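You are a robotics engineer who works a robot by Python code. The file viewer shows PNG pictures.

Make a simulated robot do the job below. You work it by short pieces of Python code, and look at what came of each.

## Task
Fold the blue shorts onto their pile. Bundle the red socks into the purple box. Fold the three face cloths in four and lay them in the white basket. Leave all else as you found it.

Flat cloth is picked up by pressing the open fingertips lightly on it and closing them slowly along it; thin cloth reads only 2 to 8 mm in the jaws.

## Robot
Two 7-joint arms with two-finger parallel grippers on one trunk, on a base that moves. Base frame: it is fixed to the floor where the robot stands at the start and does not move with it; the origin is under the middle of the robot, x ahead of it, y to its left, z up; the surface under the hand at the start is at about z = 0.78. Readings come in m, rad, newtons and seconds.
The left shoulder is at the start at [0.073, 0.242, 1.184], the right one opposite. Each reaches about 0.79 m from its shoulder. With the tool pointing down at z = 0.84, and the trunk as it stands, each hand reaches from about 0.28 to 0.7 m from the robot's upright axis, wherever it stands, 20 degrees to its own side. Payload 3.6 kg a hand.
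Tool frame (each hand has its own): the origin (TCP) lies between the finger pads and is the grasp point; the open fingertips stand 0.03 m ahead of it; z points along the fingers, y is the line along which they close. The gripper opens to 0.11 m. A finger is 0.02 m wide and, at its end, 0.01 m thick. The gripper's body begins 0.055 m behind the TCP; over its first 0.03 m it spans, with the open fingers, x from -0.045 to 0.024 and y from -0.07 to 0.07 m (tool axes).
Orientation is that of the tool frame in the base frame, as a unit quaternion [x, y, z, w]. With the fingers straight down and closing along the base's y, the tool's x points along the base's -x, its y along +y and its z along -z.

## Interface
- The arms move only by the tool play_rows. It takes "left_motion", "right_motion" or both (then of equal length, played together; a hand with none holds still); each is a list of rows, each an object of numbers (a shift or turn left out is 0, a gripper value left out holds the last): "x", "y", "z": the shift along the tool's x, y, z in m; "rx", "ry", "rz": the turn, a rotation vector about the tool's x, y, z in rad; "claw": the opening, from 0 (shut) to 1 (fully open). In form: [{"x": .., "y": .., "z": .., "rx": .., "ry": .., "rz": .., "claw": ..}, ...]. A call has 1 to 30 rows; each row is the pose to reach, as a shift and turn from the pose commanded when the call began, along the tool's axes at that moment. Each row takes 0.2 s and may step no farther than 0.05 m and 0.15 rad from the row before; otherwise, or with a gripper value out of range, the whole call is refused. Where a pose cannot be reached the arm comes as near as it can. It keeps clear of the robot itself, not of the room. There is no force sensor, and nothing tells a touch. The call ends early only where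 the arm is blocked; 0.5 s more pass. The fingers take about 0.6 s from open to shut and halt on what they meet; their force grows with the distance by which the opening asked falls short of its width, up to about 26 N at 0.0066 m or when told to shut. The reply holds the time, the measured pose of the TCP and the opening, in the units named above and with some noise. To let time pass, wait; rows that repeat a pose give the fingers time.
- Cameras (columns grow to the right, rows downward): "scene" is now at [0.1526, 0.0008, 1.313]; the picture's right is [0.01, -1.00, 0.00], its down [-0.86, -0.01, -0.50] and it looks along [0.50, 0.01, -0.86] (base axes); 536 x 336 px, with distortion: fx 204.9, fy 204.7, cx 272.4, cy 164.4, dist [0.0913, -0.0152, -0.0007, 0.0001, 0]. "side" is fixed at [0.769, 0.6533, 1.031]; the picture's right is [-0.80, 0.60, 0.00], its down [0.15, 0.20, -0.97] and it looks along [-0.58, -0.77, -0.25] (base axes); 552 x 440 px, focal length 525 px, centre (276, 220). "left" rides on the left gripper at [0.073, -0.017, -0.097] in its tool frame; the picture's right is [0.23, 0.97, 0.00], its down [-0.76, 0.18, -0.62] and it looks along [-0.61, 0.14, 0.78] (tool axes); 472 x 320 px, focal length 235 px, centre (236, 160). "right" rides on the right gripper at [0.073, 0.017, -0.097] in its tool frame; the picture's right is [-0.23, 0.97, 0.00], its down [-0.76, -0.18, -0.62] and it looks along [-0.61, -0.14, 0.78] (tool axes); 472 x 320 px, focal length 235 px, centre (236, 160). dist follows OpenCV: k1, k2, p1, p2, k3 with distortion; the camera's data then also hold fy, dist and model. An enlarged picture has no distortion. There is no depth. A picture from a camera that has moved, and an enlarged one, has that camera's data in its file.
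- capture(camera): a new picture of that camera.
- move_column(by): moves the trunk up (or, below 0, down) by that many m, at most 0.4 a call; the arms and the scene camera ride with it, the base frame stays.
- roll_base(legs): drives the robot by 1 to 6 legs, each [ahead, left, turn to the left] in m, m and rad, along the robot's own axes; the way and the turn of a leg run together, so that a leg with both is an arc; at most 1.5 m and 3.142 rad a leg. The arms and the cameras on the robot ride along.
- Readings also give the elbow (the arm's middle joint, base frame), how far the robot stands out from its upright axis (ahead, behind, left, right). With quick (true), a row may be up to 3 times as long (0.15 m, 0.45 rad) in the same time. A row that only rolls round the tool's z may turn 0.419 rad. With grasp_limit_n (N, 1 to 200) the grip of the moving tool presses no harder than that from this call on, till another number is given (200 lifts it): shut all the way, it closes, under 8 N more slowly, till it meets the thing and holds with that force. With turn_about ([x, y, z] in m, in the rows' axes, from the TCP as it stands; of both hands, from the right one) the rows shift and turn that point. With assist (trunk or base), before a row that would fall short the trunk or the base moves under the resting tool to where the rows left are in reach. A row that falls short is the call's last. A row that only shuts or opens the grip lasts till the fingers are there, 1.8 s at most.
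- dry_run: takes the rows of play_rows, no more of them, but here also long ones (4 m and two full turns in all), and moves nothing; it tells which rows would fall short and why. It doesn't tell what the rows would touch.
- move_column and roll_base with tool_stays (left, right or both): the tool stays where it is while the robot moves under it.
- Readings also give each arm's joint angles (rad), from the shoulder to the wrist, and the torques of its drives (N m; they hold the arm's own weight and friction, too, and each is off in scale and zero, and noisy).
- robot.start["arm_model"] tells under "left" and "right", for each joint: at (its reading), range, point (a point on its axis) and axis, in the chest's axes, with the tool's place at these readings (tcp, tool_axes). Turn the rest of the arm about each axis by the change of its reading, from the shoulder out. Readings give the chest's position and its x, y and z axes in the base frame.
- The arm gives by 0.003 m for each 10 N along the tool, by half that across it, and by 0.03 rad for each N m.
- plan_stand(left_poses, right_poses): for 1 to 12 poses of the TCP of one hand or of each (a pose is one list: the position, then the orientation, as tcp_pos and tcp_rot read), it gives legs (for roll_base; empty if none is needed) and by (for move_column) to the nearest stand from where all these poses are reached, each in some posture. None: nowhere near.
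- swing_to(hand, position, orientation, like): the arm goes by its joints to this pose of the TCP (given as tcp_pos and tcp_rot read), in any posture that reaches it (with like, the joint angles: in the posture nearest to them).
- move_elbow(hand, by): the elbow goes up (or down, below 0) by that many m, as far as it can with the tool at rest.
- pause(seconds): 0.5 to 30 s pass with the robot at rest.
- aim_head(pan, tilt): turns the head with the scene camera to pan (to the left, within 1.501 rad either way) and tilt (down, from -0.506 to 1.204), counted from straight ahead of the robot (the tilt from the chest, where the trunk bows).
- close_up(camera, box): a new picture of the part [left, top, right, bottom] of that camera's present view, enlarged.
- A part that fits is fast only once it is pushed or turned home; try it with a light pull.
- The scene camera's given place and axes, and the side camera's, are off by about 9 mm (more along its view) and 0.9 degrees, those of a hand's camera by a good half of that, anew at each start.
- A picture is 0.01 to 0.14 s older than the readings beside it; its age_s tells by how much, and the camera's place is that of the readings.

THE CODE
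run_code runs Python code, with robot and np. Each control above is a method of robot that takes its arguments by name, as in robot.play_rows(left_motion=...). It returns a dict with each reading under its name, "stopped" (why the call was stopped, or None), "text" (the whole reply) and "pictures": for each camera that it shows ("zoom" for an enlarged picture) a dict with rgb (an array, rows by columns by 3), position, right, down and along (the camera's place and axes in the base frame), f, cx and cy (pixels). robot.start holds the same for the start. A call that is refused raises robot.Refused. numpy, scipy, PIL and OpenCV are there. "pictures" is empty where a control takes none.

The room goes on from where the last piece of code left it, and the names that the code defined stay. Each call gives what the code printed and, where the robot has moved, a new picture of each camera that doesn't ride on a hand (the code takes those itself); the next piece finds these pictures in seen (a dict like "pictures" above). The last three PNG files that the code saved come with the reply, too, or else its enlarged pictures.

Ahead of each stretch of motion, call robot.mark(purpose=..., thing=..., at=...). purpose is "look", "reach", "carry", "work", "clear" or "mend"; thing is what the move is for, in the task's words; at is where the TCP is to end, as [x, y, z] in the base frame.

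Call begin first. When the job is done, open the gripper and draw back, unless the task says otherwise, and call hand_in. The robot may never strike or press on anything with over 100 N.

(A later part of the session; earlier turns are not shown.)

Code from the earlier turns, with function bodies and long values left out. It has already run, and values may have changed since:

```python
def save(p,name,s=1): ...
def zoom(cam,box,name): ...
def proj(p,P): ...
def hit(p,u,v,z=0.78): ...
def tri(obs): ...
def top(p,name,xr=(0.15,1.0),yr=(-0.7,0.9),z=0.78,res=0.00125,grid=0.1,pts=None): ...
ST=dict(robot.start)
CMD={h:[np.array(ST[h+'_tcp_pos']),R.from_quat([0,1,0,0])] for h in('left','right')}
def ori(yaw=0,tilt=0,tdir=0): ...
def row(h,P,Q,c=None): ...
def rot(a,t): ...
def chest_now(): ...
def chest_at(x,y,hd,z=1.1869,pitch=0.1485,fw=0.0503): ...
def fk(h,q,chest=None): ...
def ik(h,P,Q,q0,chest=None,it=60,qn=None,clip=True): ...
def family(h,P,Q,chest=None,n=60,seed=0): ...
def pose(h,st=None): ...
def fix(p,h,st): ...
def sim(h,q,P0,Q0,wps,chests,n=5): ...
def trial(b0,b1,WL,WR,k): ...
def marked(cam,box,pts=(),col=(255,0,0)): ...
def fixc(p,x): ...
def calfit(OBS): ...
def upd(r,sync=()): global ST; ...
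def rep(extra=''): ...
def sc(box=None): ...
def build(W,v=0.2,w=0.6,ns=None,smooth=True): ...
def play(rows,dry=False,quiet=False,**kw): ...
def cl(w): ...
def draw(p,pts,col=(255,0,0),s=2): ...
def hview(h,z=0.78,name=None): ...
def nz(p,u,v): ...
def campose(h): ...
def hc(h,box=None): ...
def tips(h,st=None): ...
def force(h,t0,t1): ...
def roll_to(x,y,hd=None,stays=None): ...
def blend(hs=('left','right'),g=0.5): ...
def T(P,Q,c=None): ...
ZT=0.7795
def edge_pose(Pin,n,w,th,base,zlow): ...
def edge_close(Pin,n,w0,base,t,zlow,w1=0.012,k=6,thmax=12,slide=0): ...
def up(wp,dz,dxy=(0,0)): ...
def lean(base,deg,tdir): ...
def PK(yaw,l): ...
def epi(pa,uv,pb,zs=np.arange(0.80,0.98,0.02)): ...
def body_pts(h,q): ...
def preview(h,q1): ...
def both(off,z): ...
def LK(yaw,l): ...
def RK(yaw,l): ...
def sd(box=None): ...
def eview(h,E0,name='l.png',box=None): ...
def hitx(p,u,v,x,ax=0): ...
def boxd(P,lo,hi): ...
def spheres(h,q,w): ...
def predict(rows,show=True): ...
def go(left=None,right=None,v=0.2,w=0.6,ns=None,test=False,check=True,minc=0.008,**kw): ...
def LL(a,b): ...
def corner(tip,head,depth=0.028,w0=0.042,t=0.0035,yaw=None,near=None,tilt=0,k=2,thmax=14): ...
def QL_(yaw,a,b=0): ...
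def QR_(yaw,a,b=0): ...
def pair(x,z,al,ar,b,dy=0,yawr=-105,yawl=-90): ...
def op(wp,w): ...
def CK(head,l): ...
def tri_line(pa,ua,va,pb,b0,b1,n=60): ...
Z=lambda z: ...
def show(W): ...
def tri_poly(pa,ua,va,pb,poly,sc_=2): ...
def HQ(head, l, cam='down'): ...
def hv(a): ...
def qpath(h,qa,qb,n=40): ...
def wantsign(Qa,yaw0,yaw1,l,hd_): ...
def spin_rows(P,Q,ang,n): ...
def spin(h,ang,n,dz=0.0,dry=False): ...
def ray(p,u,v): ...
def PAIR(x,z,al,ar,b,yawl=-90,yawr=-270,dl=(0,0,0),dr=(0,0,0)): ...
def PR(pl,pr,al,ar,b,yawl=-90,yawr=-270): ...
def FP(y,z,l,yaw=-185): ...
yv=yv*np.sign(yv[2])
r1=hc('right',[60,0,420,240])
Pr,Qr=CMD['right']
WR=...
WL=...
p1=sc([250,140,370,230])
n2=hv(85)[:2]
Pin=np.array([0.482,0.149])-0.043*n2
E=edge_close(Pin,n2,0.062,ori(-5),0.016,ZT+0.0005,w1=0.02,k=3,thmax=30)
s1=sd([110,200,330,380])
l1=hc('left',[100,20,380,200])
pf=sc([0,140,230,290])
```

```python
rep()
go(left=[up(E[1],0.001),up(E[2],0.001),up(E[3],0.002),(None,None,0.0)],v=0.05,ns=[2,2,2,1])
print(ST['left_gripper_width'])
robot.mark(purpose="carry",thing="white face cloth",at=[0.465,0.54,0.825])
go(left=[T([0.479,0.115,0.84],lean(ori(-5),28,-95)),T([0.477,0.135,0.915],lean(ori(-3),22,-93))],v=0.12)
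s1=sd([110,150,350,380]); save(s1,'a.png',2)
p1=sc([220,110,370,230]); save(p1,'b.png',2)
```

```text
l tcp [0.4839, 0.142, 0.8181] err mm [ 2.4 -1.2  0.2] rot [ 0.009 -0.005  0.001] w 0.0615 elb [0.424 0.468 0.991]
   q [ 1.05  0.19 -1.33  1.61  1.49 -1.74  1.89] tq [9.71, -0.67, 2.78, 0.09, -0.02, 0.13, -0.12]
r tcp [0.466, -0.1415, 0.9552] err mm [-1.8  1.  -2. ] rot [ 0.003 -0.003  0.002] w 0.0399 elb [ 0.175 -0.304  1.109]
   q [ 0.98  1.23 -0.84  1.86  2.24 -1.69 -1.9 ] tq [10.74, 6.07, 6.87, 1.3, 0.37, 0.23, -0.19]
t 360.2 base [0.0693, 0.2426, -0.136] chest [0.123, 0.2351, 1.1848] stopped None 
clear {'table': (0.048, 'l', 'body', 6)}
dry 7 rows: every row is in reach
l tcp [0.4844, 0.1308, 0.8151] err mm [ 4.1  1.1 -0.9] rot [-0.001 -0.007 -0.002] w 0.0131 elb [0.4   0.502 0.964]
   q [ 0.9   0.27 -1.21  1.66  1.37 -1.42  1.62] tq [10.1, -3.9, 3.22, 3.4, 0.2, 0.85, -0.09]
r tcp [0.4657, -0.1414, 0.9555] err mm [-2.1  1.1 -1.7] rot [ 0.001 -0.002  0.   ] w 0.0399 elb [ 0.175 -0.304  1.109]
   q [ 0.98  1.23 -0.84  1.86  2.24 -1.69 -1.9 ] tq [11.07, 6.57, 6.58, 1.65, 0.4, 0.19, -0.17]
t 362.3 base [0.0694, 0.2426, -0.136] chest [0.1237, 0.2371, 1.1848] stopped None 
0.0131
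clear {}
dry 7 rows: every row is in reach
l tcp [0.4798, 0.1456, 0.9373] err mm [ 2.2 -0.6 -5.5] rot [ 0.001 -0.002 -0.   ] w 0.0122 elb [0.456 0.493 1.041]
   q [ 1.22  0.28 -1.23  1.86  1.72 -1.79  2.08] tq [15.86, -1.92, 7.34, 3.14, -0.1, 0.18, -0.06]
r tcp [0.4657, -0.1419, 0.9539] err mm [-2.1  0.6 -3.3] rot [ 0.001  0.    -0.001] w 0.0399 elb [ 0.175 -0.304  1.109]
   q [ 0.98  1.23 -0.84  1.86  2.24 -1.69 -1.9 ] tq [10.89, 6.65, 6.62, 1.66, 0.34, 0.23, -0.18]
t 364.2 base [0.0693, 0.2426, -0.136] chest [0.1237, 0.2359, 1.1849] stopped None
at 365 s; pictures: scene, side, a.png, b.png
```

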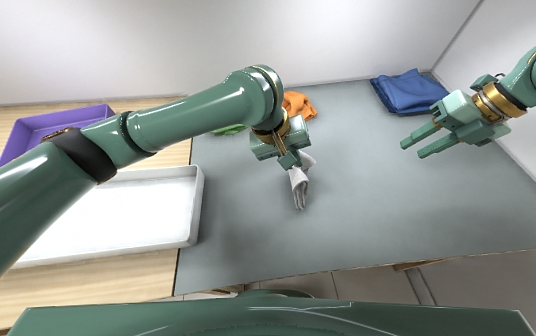

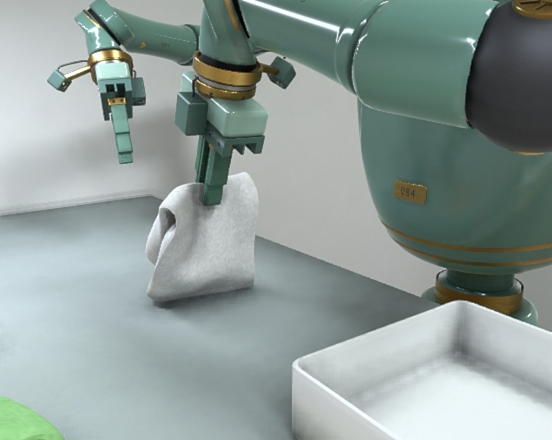

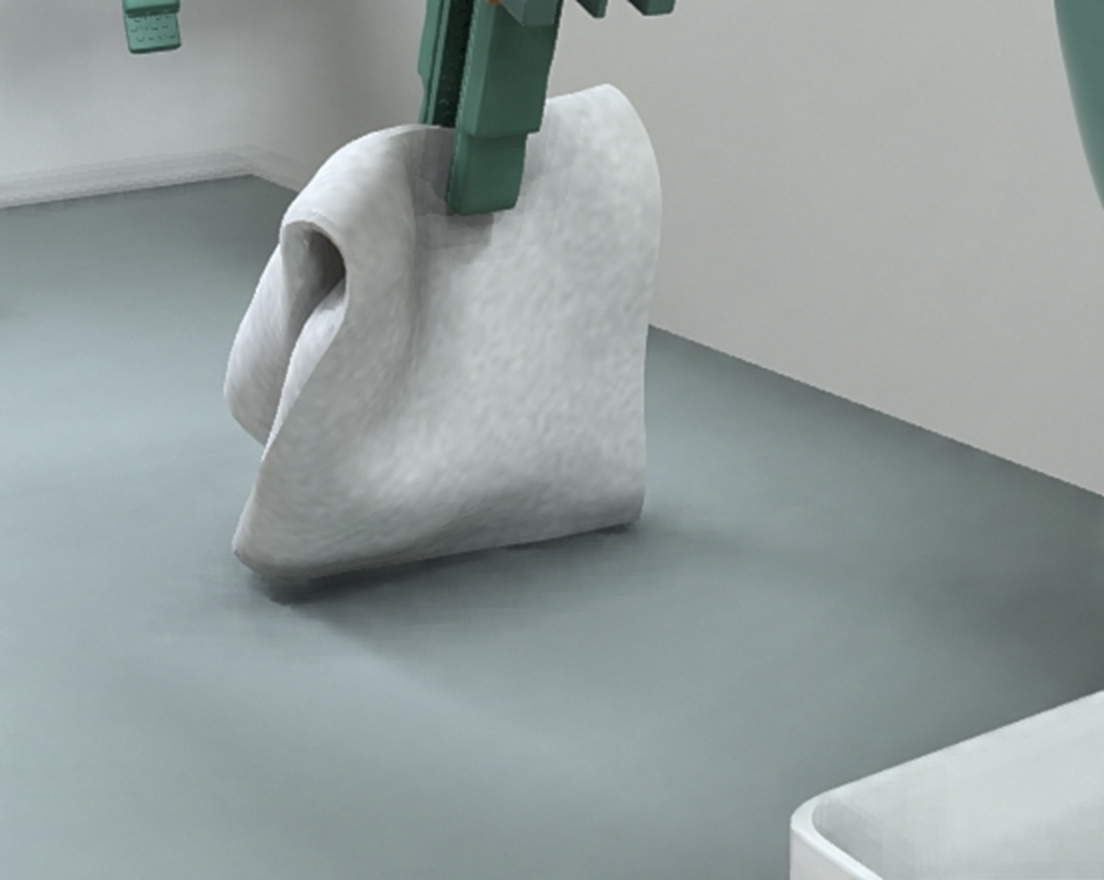

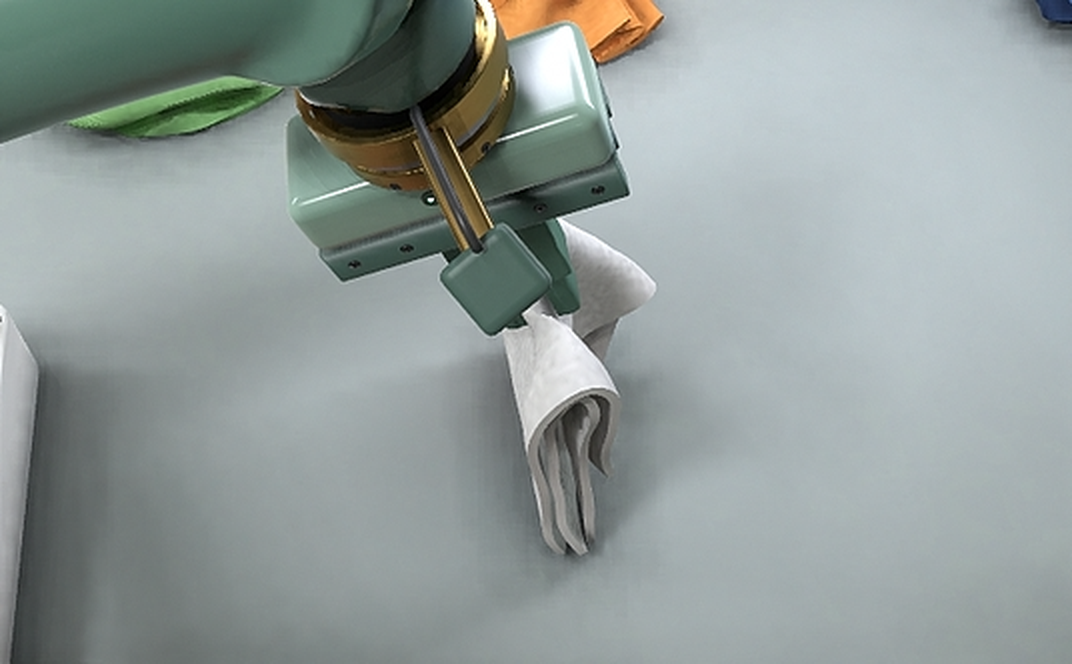

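```python
def LQ(l,yaw=0): return lean(ori(yaw),l,-90+yaw)
W=[T([0.474,0.20,0.985],LQ(20,-2)),T([0.468,0.33,1.0],LQ(18)),T([0.466,0.42,0.99],LQ(18)),T([0.466,0.432,0.945],LQ(20))]
go(left=W,v=0.16)
s1=sd([250,150,552,440]); save(s1,'a.png',2)
p1=sc([100,110,260,260]); save(p1,'b.png',2)
```

```text
clear {}
dry 13 rows: every row is in reach
l tcp [0.4666, 0.4414, 0.9708] err mm [ 0.6 -0.9 -2.4] rot [ 0.005 -0.004  0.001] w 0.0122 elb [0.311 0.75  1.127]
   q [ 1.04  1.29 -0.96  2.32  2.05 -1.61  1.58] tq [10.94, 5.29, 7.34, 1.12, 0.09, 0.19, -0.08]
r tcp [0.4658, -0.1419, 0.9538] err mm [-2.   0.6 -3.4] rot [ 0.001  0.    -0.001] w 0.0399 elb [ 0.175 -0.304  1.113]
   q [ 0.98  1.23 -0.84  1.85  2.24 -1.69 -1.9 ] tq [11.18, 6.57, 6.75, 1.6, 0.38, 0.17, -0.18]
t 367.9 base [0.0693, 0.2426, -0.136] chest [0.1238, 0.2357, 1.1868] stopped None
at 369 s; pictures: scene, side, a.png, b.png
```

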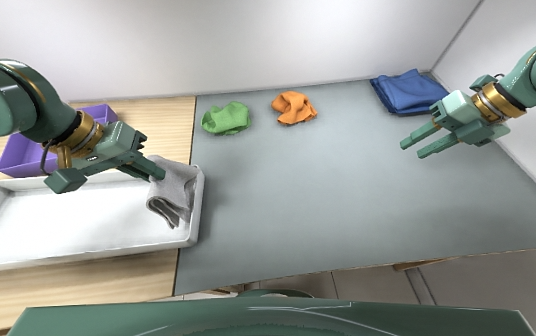

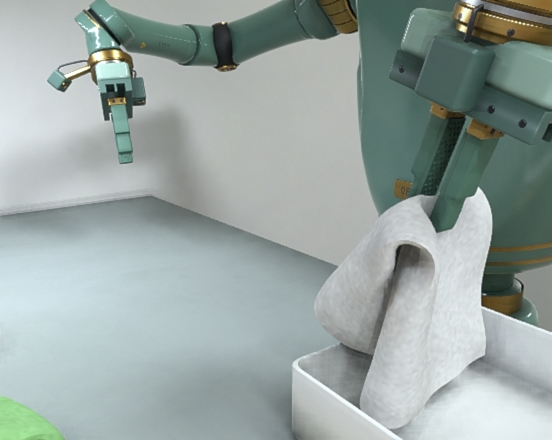

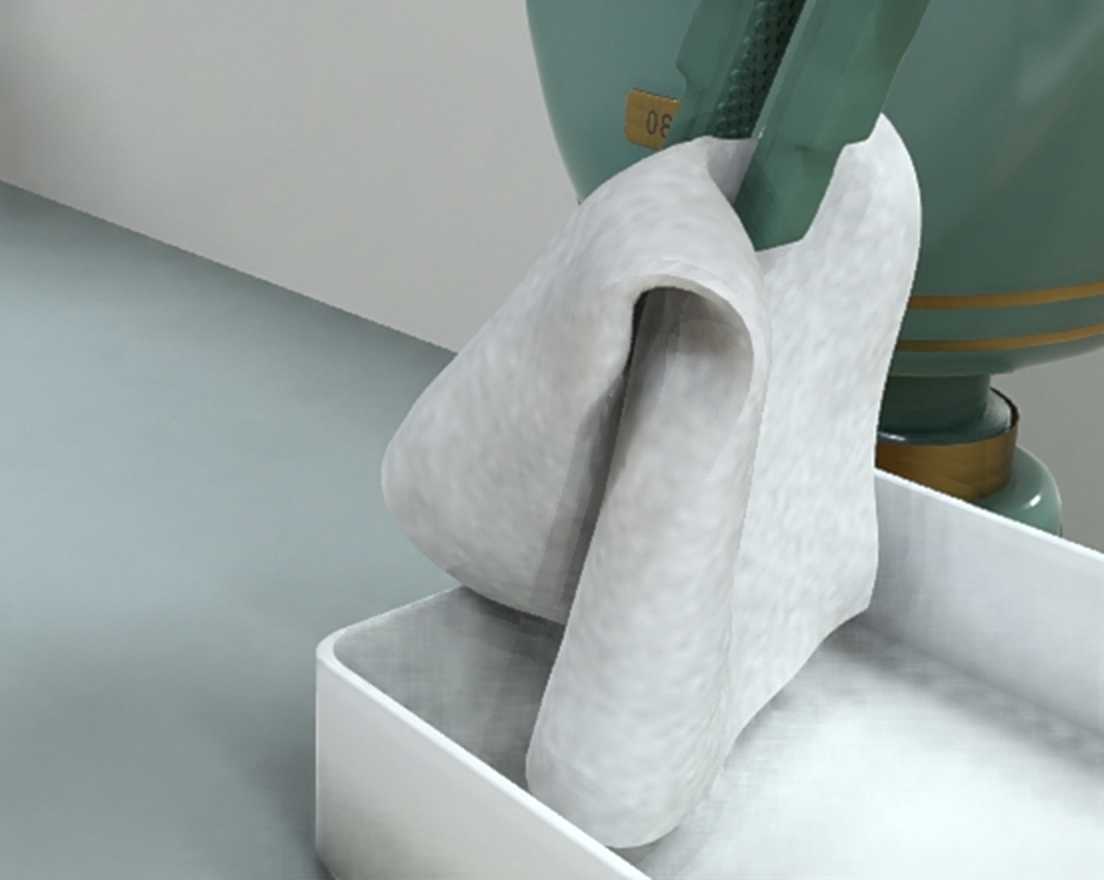

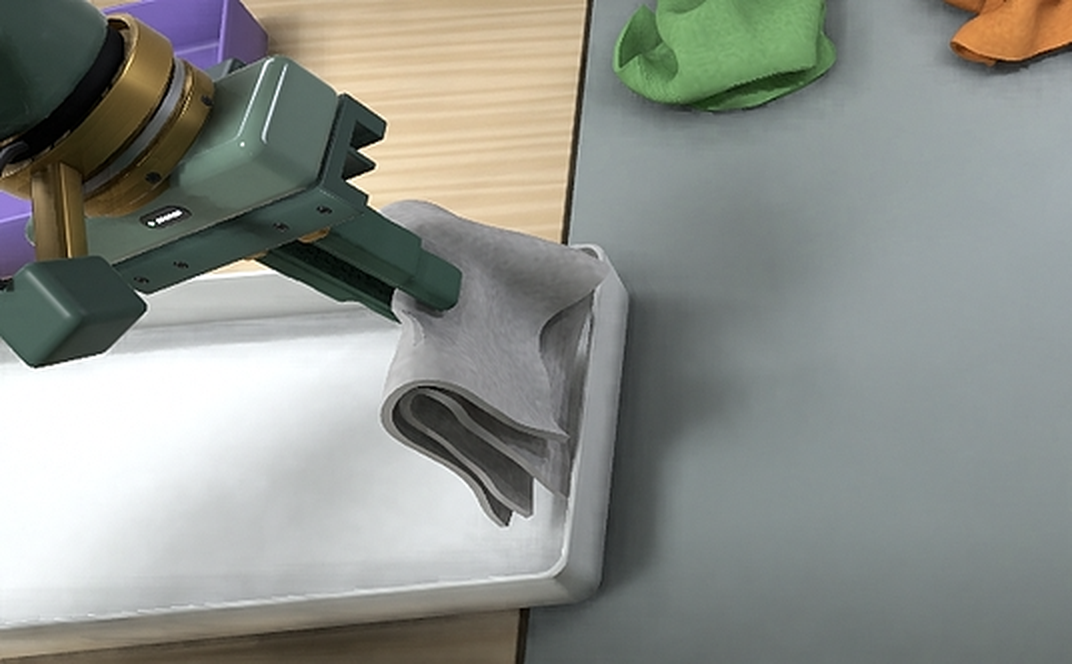

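```python
W=[T([0.465,0.428,0.922],LQ(22)),T([0.464,0.447,0.893],LQ(26)),T([0.464,0.488,0.848],LQ(32)),T([0.464,0.520,0.815],LQ(36)),T([0.464,0.532,0.800],LQ(36))]
go(left=W,v=0.09)
s1=sd([280,250,552,440]); save(s1,'a.png',2)
p1=sc([90,150,220,260]); save(p1,'b.png',2)
l1=hc('left',[0,0,400,260]); save(l1,'c.png',2)
```

```text
clear {'basketF': (0.045, 'l', 'body', 11), 'table': (0.047, 'l', 'body', 13)}
dry 14 rows: every row is in reach
l tcp [0.4642, 0.5461, 0.8208] err mm [ 0.2 -3.5 -3.5] rot [-0.004 -0.001  0.003] w 0.0123 elb [0.254 0.773 1.137]
   q [ 0.54  1.47 -1.03  1.88  2.26 -0.89  0.34] tq [6.4, 11.66, 6.11, 1.24, -0.2, -0.03, -0.04]
r tcp [0.4655, -0.1418, 0.954] err mm [-2.3  0.7 -3.2] rot [ 0.001  0.    -0.001] w 0.0399 elb [ 0.175 -0.304  1.113]
   q [ 0.98  1.23 -0.84  1.85  2.24 -1.69 -1.9 ] tq [10.94, 6.42, 6.66, 1.45, 0.35, 0.25, -0.2]
t 373.7 base [0.0693, 0.2426, -0.136] chest [0.1234, 0.2359, 1.1869] stopped None
at 374 s; pictures: scene, side, a.png, b.png, c.png
```

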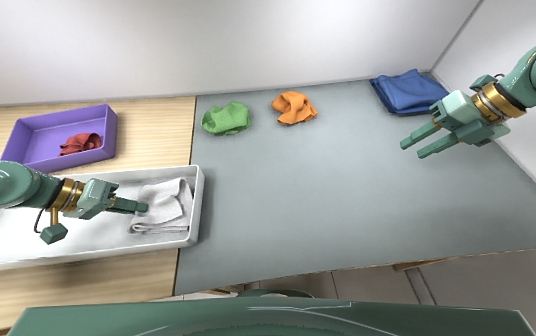

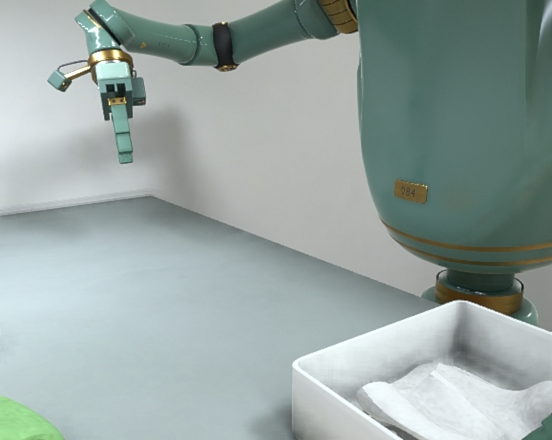

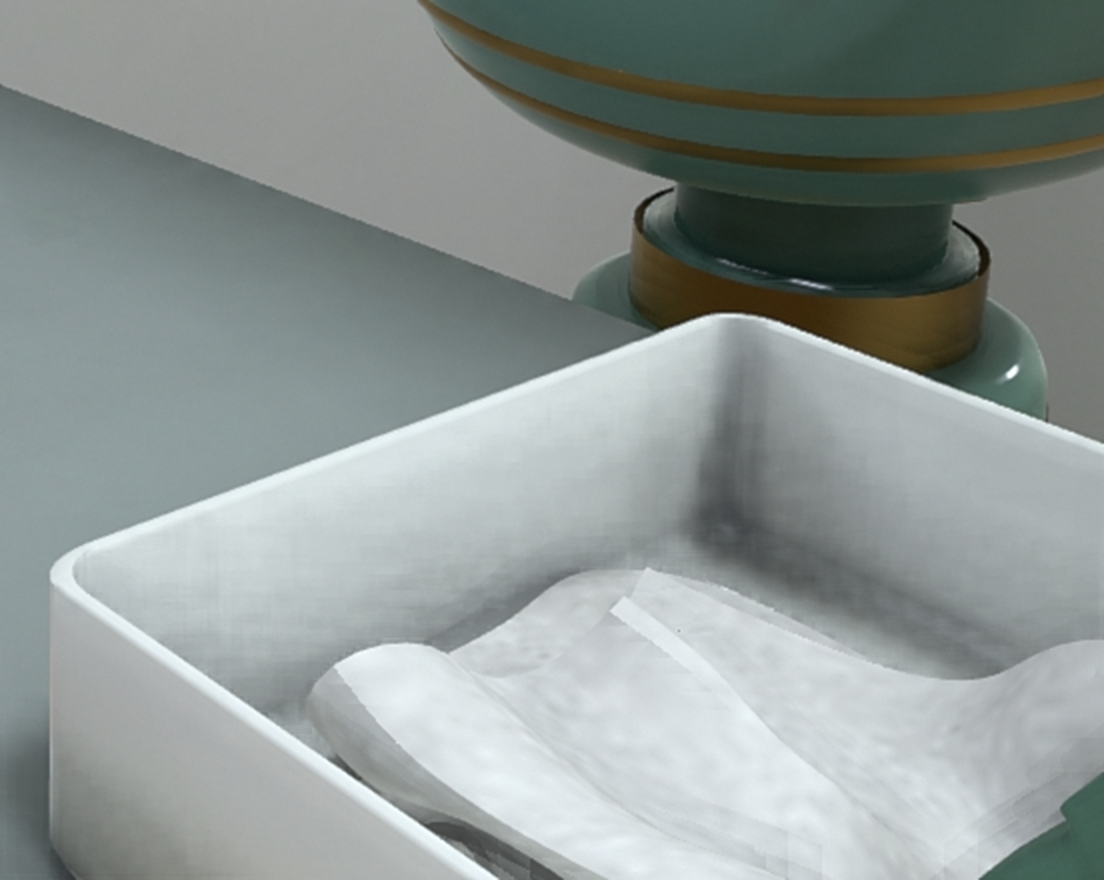

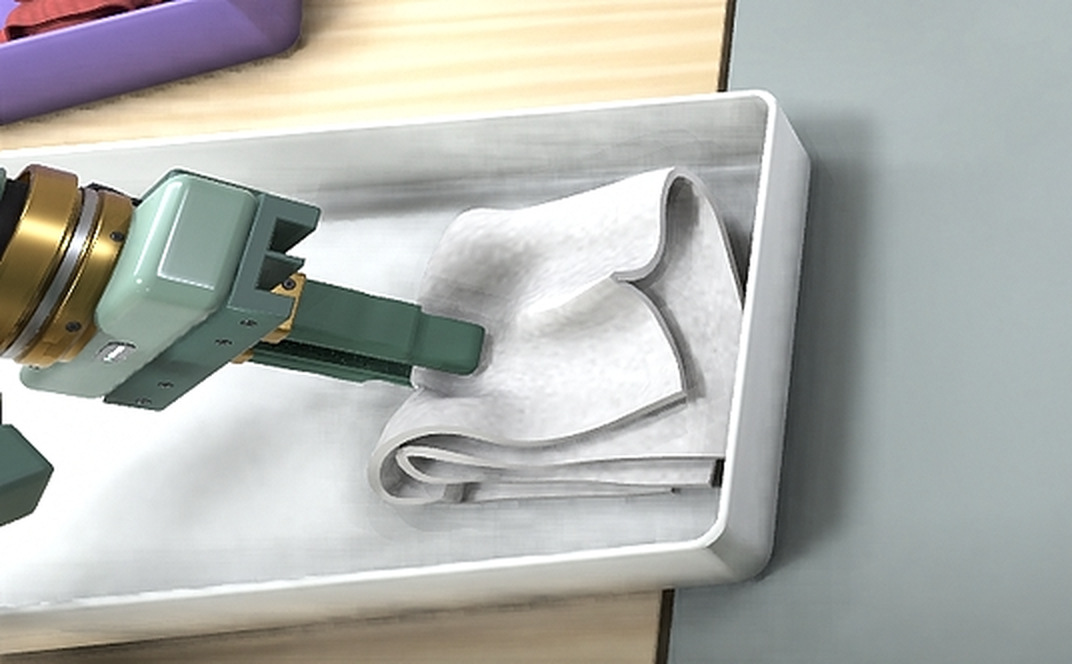

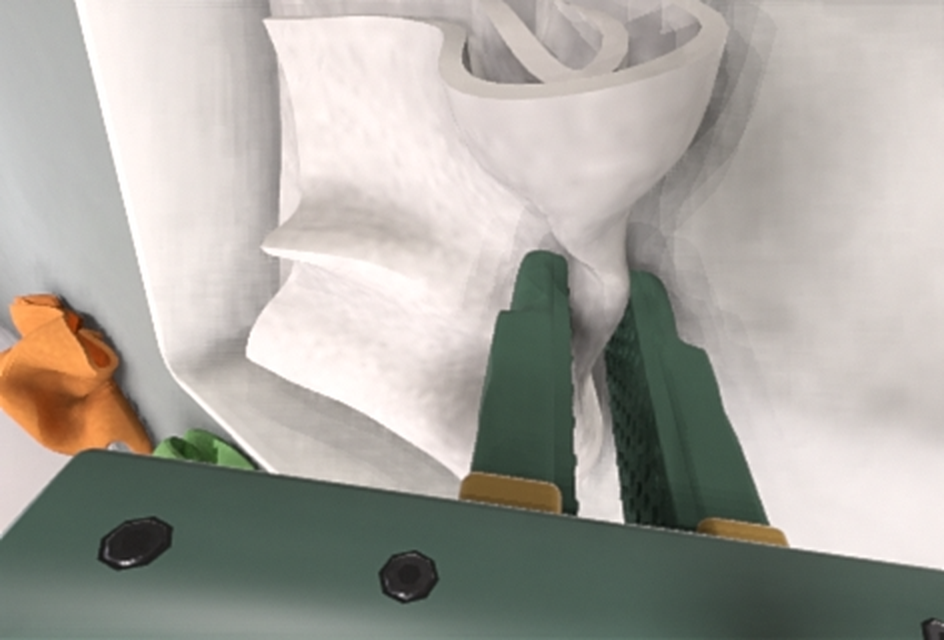

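```python
robot.mark(purpose="clear",thing="white face cloth",at=[0.465,0.62,0.90])
Pl,Ql=CMD['left']; yv=Ql.apply([0,1,0]); yv=yv*np.sign(yv[2])
P1=Pl+0.011*yv+Z(0.002)
go(left=[(P1,Ql,cl(0.04)),(P1+np.array([0,0.045,0.008]),Ql,None),(P1+np.array([0,0.065,0.06]),LQ(30),None)],v=0.08)
s1=sd([280,250,552,440]); save(s1,'a.png',2)
p1=sc([110,160,220,250]); save(p1,'b.png',2)
l1=hc('left',[0,0,300,220]); save(l1,'c.png',2)
```

```text
clear {'basketF': (0.045, 'l', 'body', 0)}
dry 8 rows: every row is in reach
l tcp [0.4637, 0.6042, 0.8882] err mm [-0.3 -1.5 -4.5] rot [0.002 0.003 0.003] w 0.0402 elb [0.229 0.782 1.205]
   q [ 0.57  1.69 -0.95  1.94  2.37 -1.04  0.38] tq [7.85, 11.77, 7.48, 0.93, 0.33, 0.12, -0.04]
r tcp [0.4657, -0.1416, 0.9539] err mm [-2.1  0.9 -3.3] rot [ 0.001  0.    -0.001] w 0.0399 elb [ 0.175 -0.304  1.113]
   q [ 0.98  1.23 -0.84  1.85  2.24 -1.69 -1.9 ] tq [10.71, 6.44, 6.8, 1.73, 0.49, 0.17, -0.22]
t 375.9 base [0.0693, 0.2426, -0.136] chest [0.1237, 0.236, 1.1868] stopped None
at 376 s; pictures: scene, side, a.png, b.png, c.png
```

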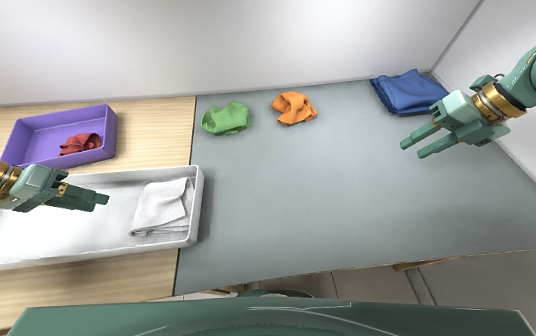

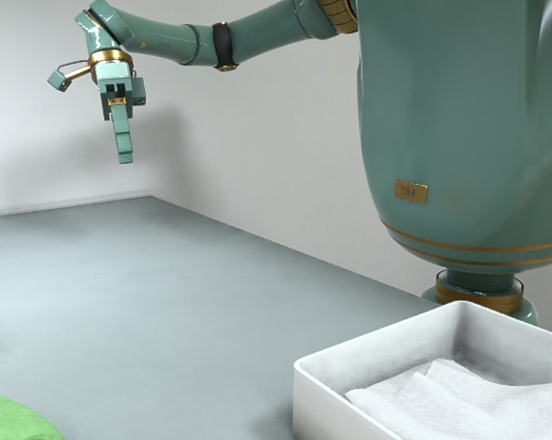

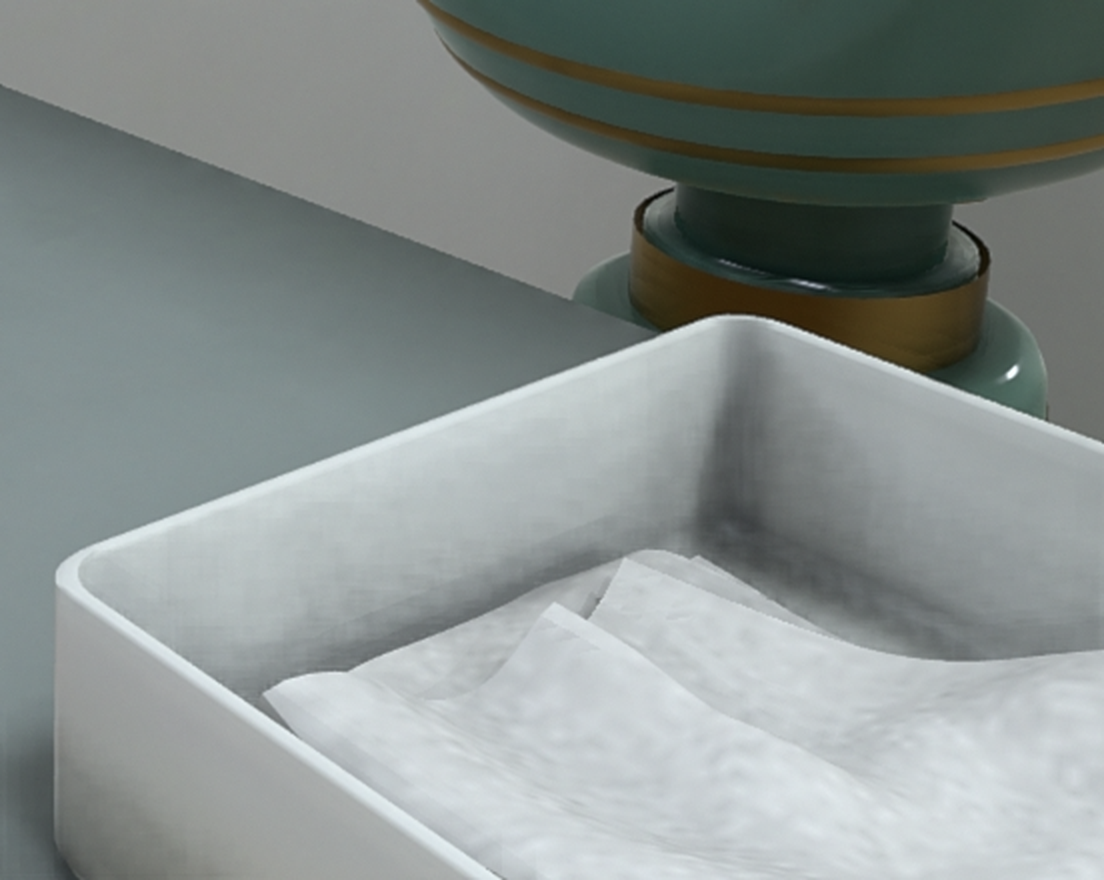

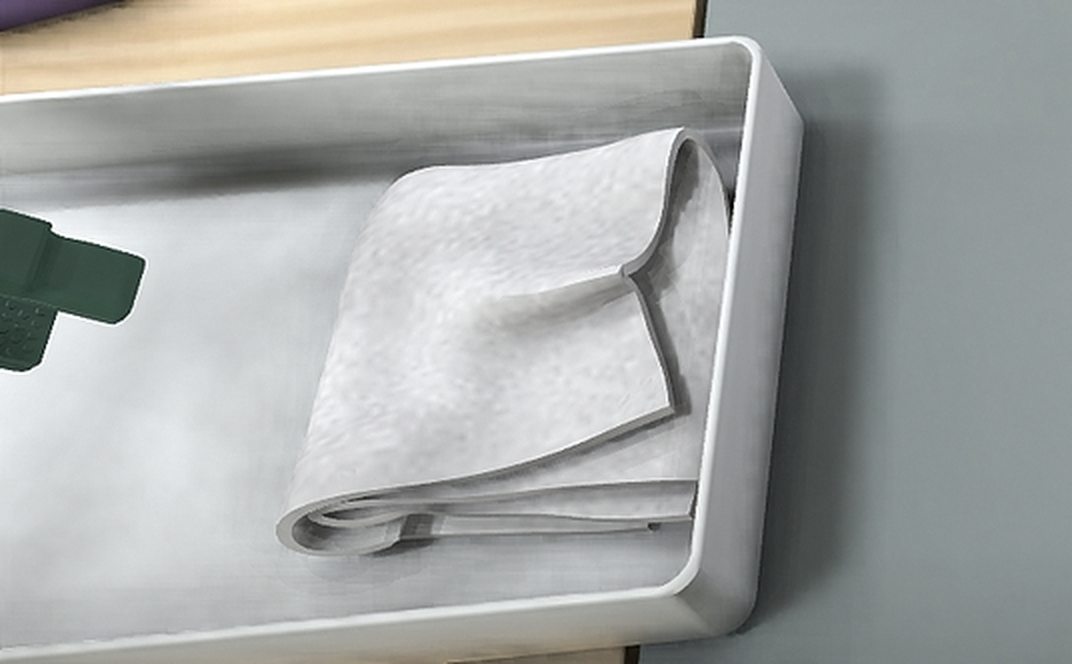

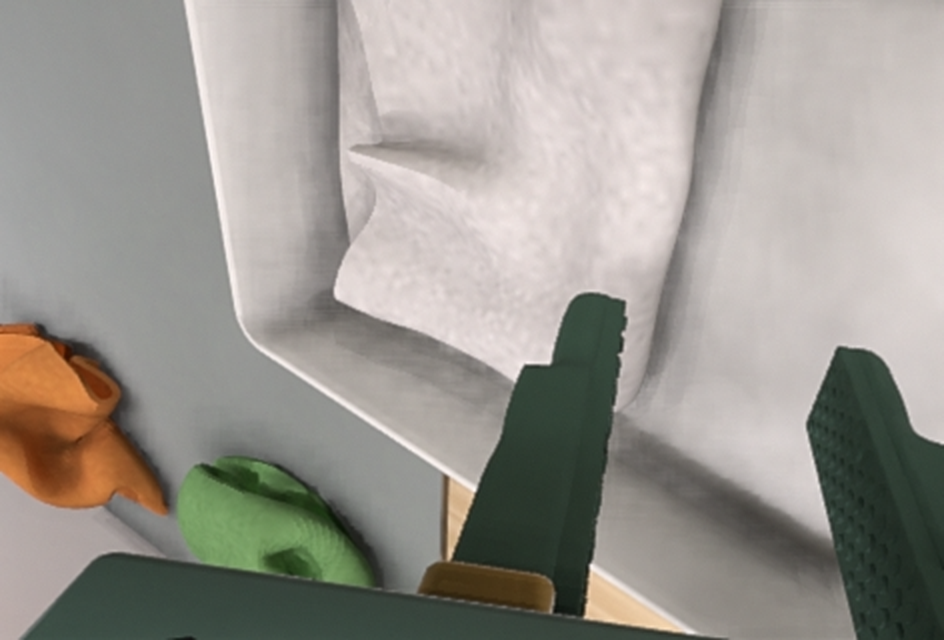

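```python
print('top c',tri([(p1,672/2,408/2),(s1,625/2,560/2)]))
print('tent',tri([(p1,622/2,268/2),(s1,555/2,604/2)]))
print('c3',hit(p1,693/2,481/2,0.798),'c2',hit(p1,690/2,517/2,0.792),'c1',hit(p1,652/2,527/2,0.786))
top(p1,'a.png',xr=(0.35,0.58),yr=(0.38,0.62),z=0.797,res=0.0003,grid=0.02)
pg=sc([190,85,265,145]); save(pg,'b.png',2)
po=sc([260,80,330,135]); save(po,'c.png',2)
```

```text
top c (array([0.427, 0.418, 0.81 ]), [0.00045496922844248455, 0.000454969228442553])
tent (array([0.474, 0.435, 0.825]), [0.0015051342591059223, 0.0015051342591057876])
c3 [0.405 0.412 0.798] c2 [0.395 0.415 0.792] c1 [0.395 0.43  0.786]
at 376 s; pictures: a.png, b.png, c.png
```

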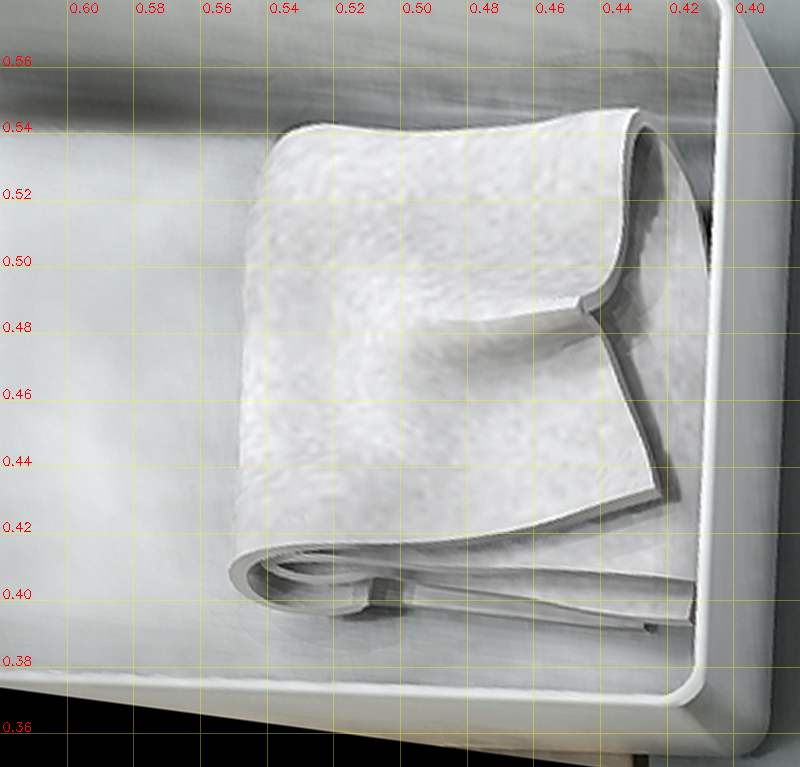

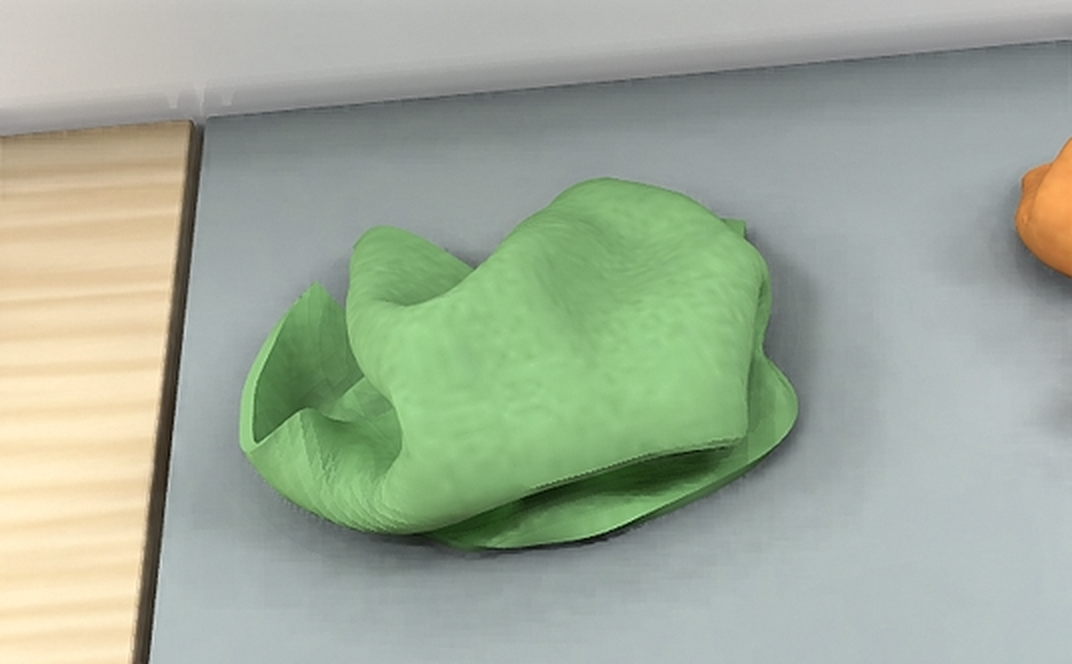

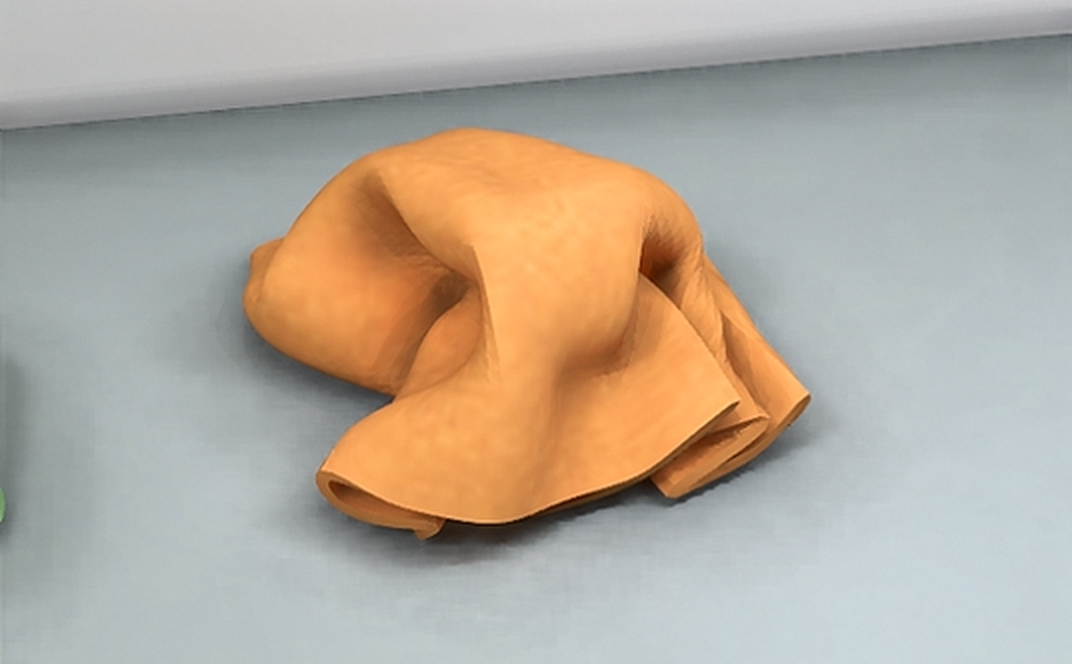

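```python
for z in (0.79,0.80,0.81,0.82): print(z,hit(po,738/2,402/2,z))
print(hit(po,808/2,396/2,0.79),hit(po,668/2,497/2,0.785),hit(po,425/2,538/2,0.782),hit(po,320/2,480/2,0.795))
W=[T([0.58,-0.09,0.90],CK(55,30)),T([0.70,-0.02,0.865],CK(35,42),cl(0.04))]
go(right=W,test=True)
```

```text
0.79 [0.76  0.009 0.79 ]
0.8 [0.75  0.013 0.8  ]
0.81 [0.74  0.017 0.81 ]
0.82 [0.73  0.021 0.82 ]
[ 0.76  -0.012  0.79 ] [0.73  0.037 0.785] [0.726 0.109 0.782] [0.741 0.138 0.795]
pred r [ 0.999  0.594 -0.858  1.356  1.438 -1.112 -1.55 ] elb [ 0.303 -0.19   1.02 ] err 0.000 marg 0.73
clear {}
dry 7 rows: every row is in reach
at 376 s; pictures: scene, side
```

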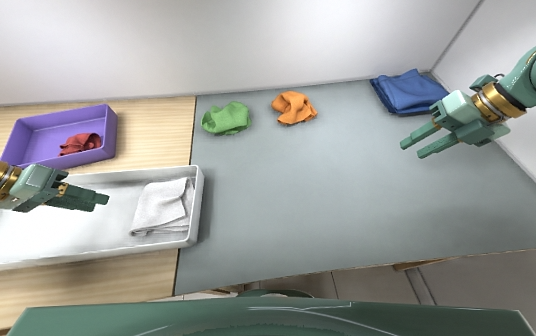

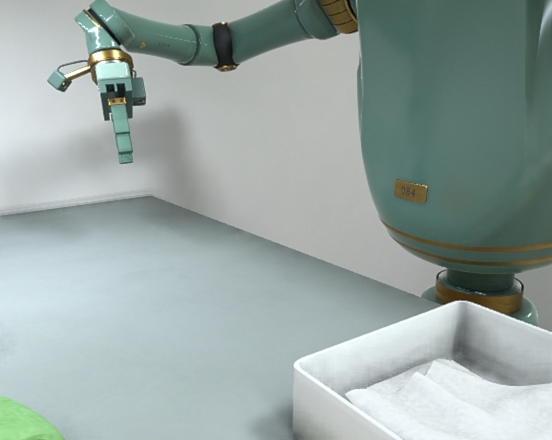

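```python
robot.mark(purpose="reach",thing="orange face cloth",at=[0.74,0.015,0.83])
WR=[T([0.58,-0.09,0.90],CK(55,30)),T([0.705,-0.015,0.85],CK(35,42),cl(0.04))]
WL=[T([0.47,0.45,0.95],lean(ori(-45),42,-90)),T([0.47,0.27,0.99],HQ(-90,65),cl(0.02))]
go(left=WL,right=WR,v=0.18,w=0.68)
r1=hc('right',[0,0,472,320]); save(r1,'a.png',2)
r2=hc('right',[60,0,300,160]); save(r2,'b.png',2)
```

```text
clear {}
dry 13 rows: every row is in reach
l tcp [0.4717, 0.2945, 0.9951] err mm [ 1.7 -2.7 -7.6] rot [ 0.006 -0.004  0.004] w 0.0201 elb [0.32  0.712 1.041]
   q [ 0.7   1.03 -0.78  2.25  1.96 -0.87 -0.45] tq [10.71, 6.28, 7.28, 3.19, 0.19, 0.68, -0.05]
r tcp [0.6892, -0.0262, 0.8708] err mm [ 0.6  0.3 -1.5] rot [-0.002 -0.002  0.004] w 0.0399 elb [ 0.307 -0.18   1.011]
   q [ 0.99  0.56 -0.86  1.31  1.42 -1.08 -1.59] tq [16.41, 2.75, 6.04, 4.65, 0.13, 0.52, -0.18]
t 379.0 base [0.0693, 0.2426, -0.136] chest [0.1237, 0.2359, 1.1868] stopped None
at 379 s; pictures: scene, side, a.png, b.png
```

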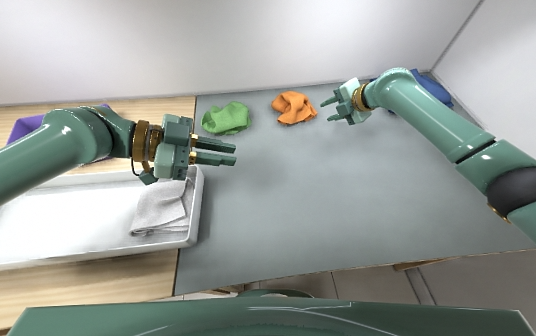

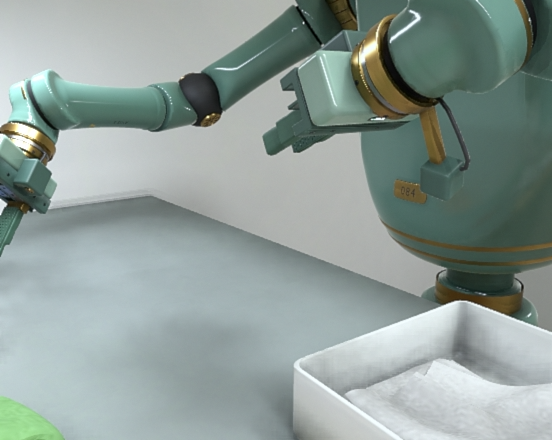

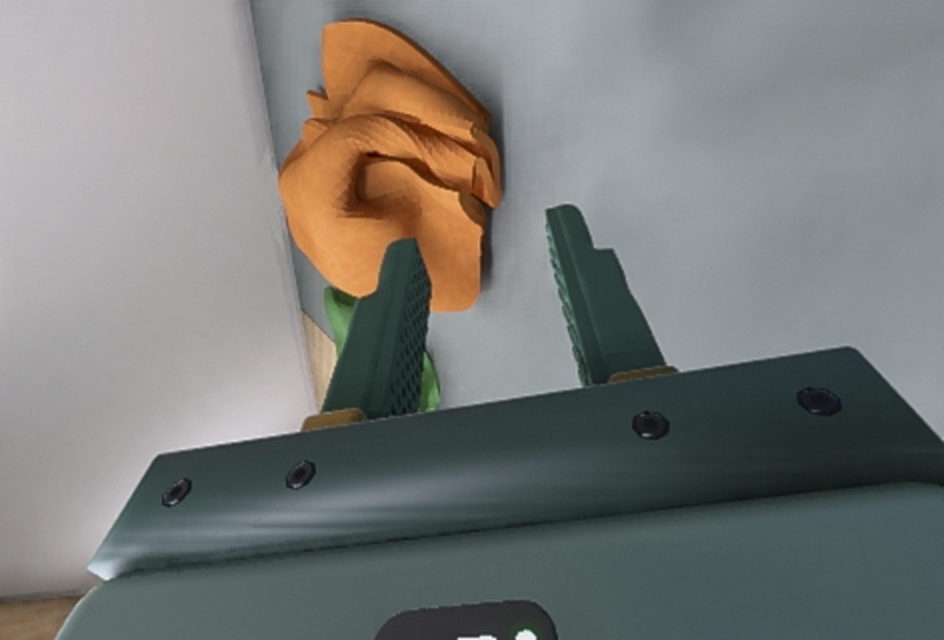

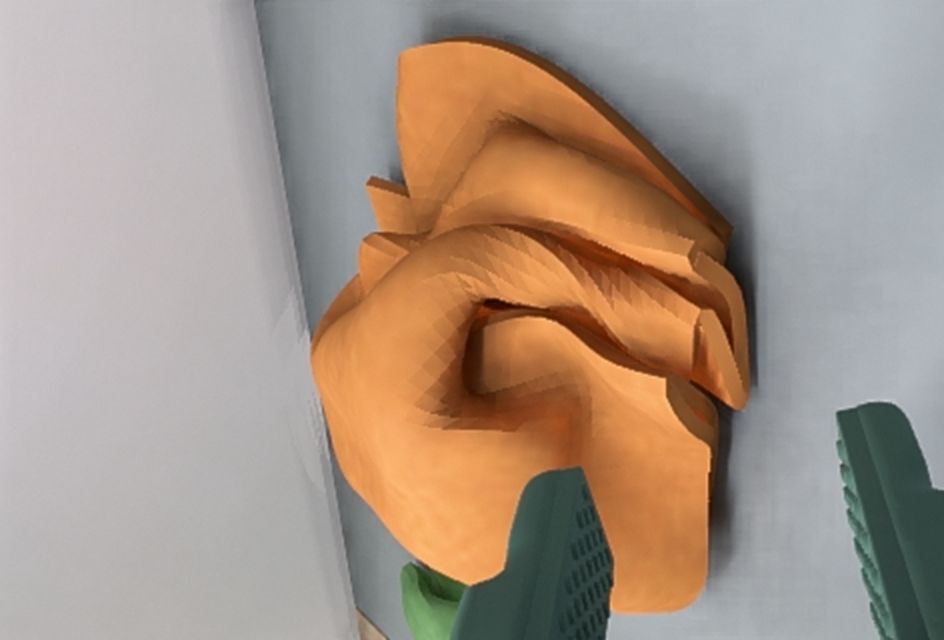

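```python
r3=hc('right',[205,50,270,120]); save(r3,'a.png',2)
r4=hc('right',[140,0,220,75]); save(r4,'b.png',2)
po=sc([262,80,332,135]); save(po,'c.png',2)
```

```text
at 379 s; pictures: a.png, b.png, c.png
```

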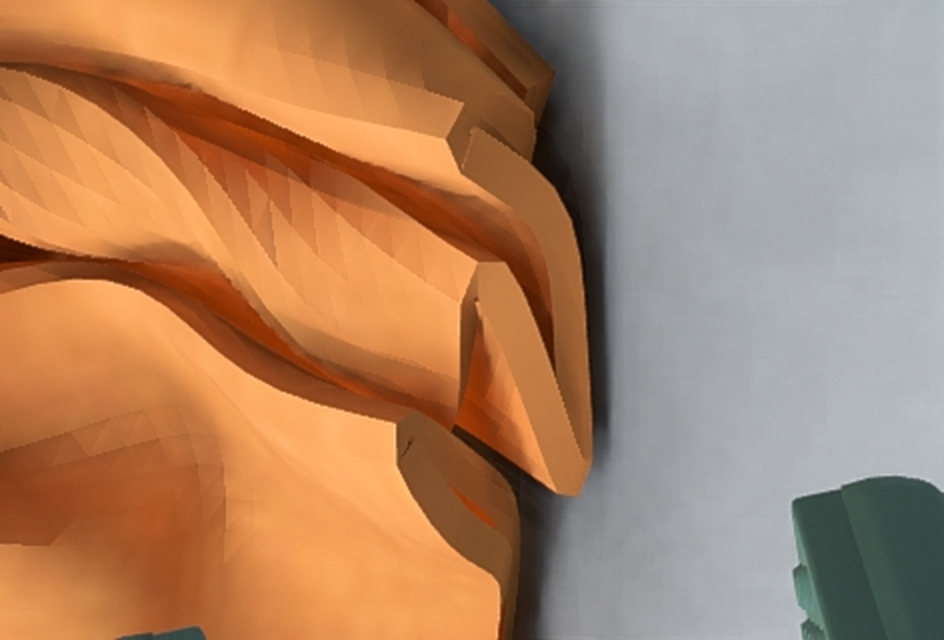

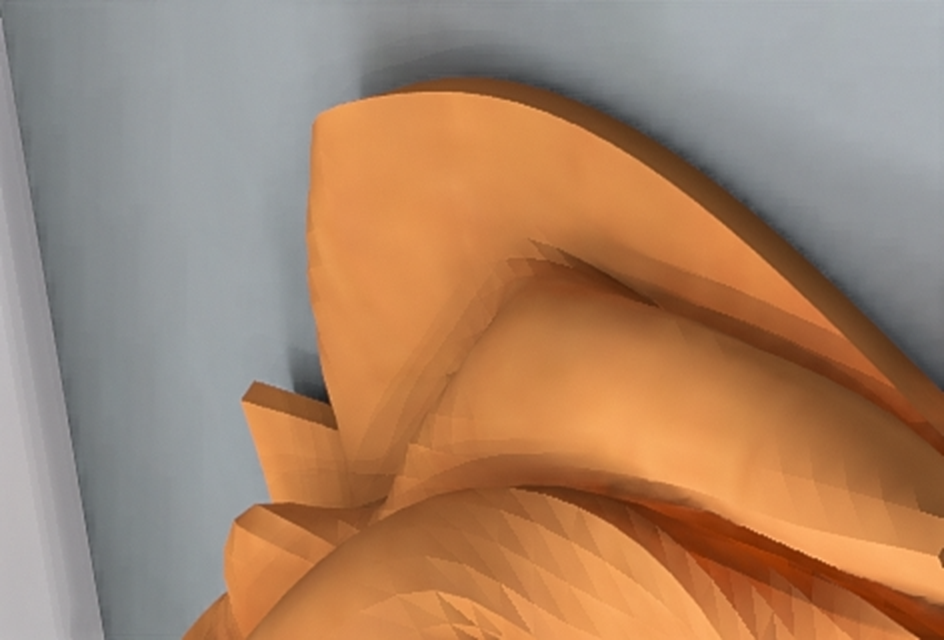

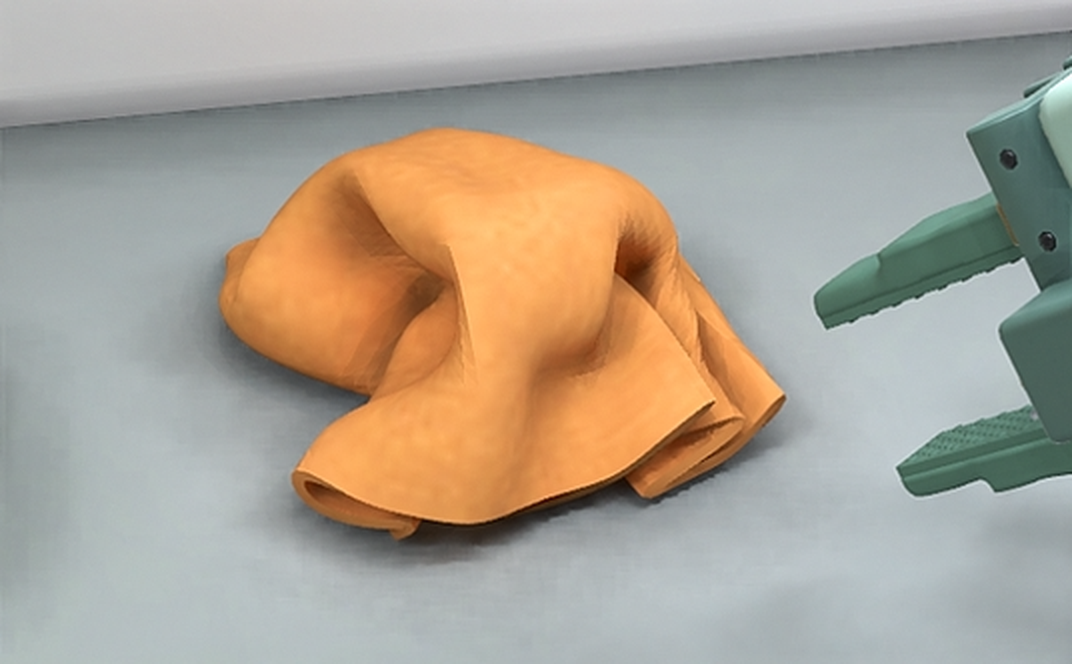

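```python
hem=[(668,400),(690,432),(712,448),(709,500),(708,560),(704,595),(690,608),(615,610)]
for uv in [(680,428),(640,465),(600,487),(560,500),(520,515),(470,522),(420,516),(360,497),(305,470)]:
    print(uv,tri_poly(po,*uv,r2,hem))
print('fold',tri([(po,714/2,402/2),(r3,400/2,422/2)]))
print('f2',tri([(po,742/2,420/2),(r3,480/2,263/2)]))
print('f3',tri([(po,648/2,497/2),(r3,575/2,493/2)]))
print('f4',tri([(po,785/2,396/2),(r3,462/2,105/2)]))
print('far corner',hit(r4,245/2,400/2,0.785),'other',hit(r4,315/2,120/2,0.79), 'low',hit(r3,555/2,70/2,0.783))
```

```text
(680, 428) (array([0.705, 0.039, 0.836]), 1.7742175172218802e-05, (np.float64(697.0), np.float64(601.5)))
(640, 465) (array([0.731, 0.04 , 0.799]), 0.0014542319716956155, (np.float64(712.0), np.float64(448.0)))
(600, 487) (array([0.734, 0.05 , 0.79 ]), 0.0024795624577642296, (np.float64(712.0), np.float64(448.0)))
(560, 500) (array([0.738, 0.06 , 0.782]), 0.0022940979477866358, (np.float64(712.0), np.float64(448.0)))
(520, 515) (array([0.742, 0.071, 0.773]), 0.002381937147570343, (np.float64(712.0), np.float64(448.0)))
(470, 522) (array([0.748, 0.084, 0.764]), 0.0008427084840440266, (np.float64(712.0), np.float64(448.0)))
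(420, 516) (array([0.759, 0.096, 0.755]), 7.820530475728233e-06, (np.float64(696.4166666666666), np.float64(436.6666666666667)))
(360, 497) (array([0.729, 0.121, 0.798]), 1.958800643465525e-05, (np.float64(661.875), np.float64(608.75)))
(305, 470) (array([0.74 , 0.136, 0.799]), 0.00016296843637743082, (np.float64(627.5), np.float64(609.6666666666666)))
fold (array([0.742, 0.017, 0.81 ]), [0.00174957476387492, 0.001749574763874883])
f2 (array([0.745, 0.006, 0.799]), [0.0017392653078548, 0.0017392653078550108])
f3 (array([0.732, 0.036, 0.785]), [0.002448279133585359, 0.0024482791335852148])
f4 (array([ 0.752, -0.008,  0.8  ]), [0.0014149468626771145, 0.001414946862677016])
far corner [0.883 0.073 0.785] other [0.858 0.017 0.79 ] low [ 0.755 -0.002  0.783]
at 379 s; pictures: none, as the robot has not moved
```

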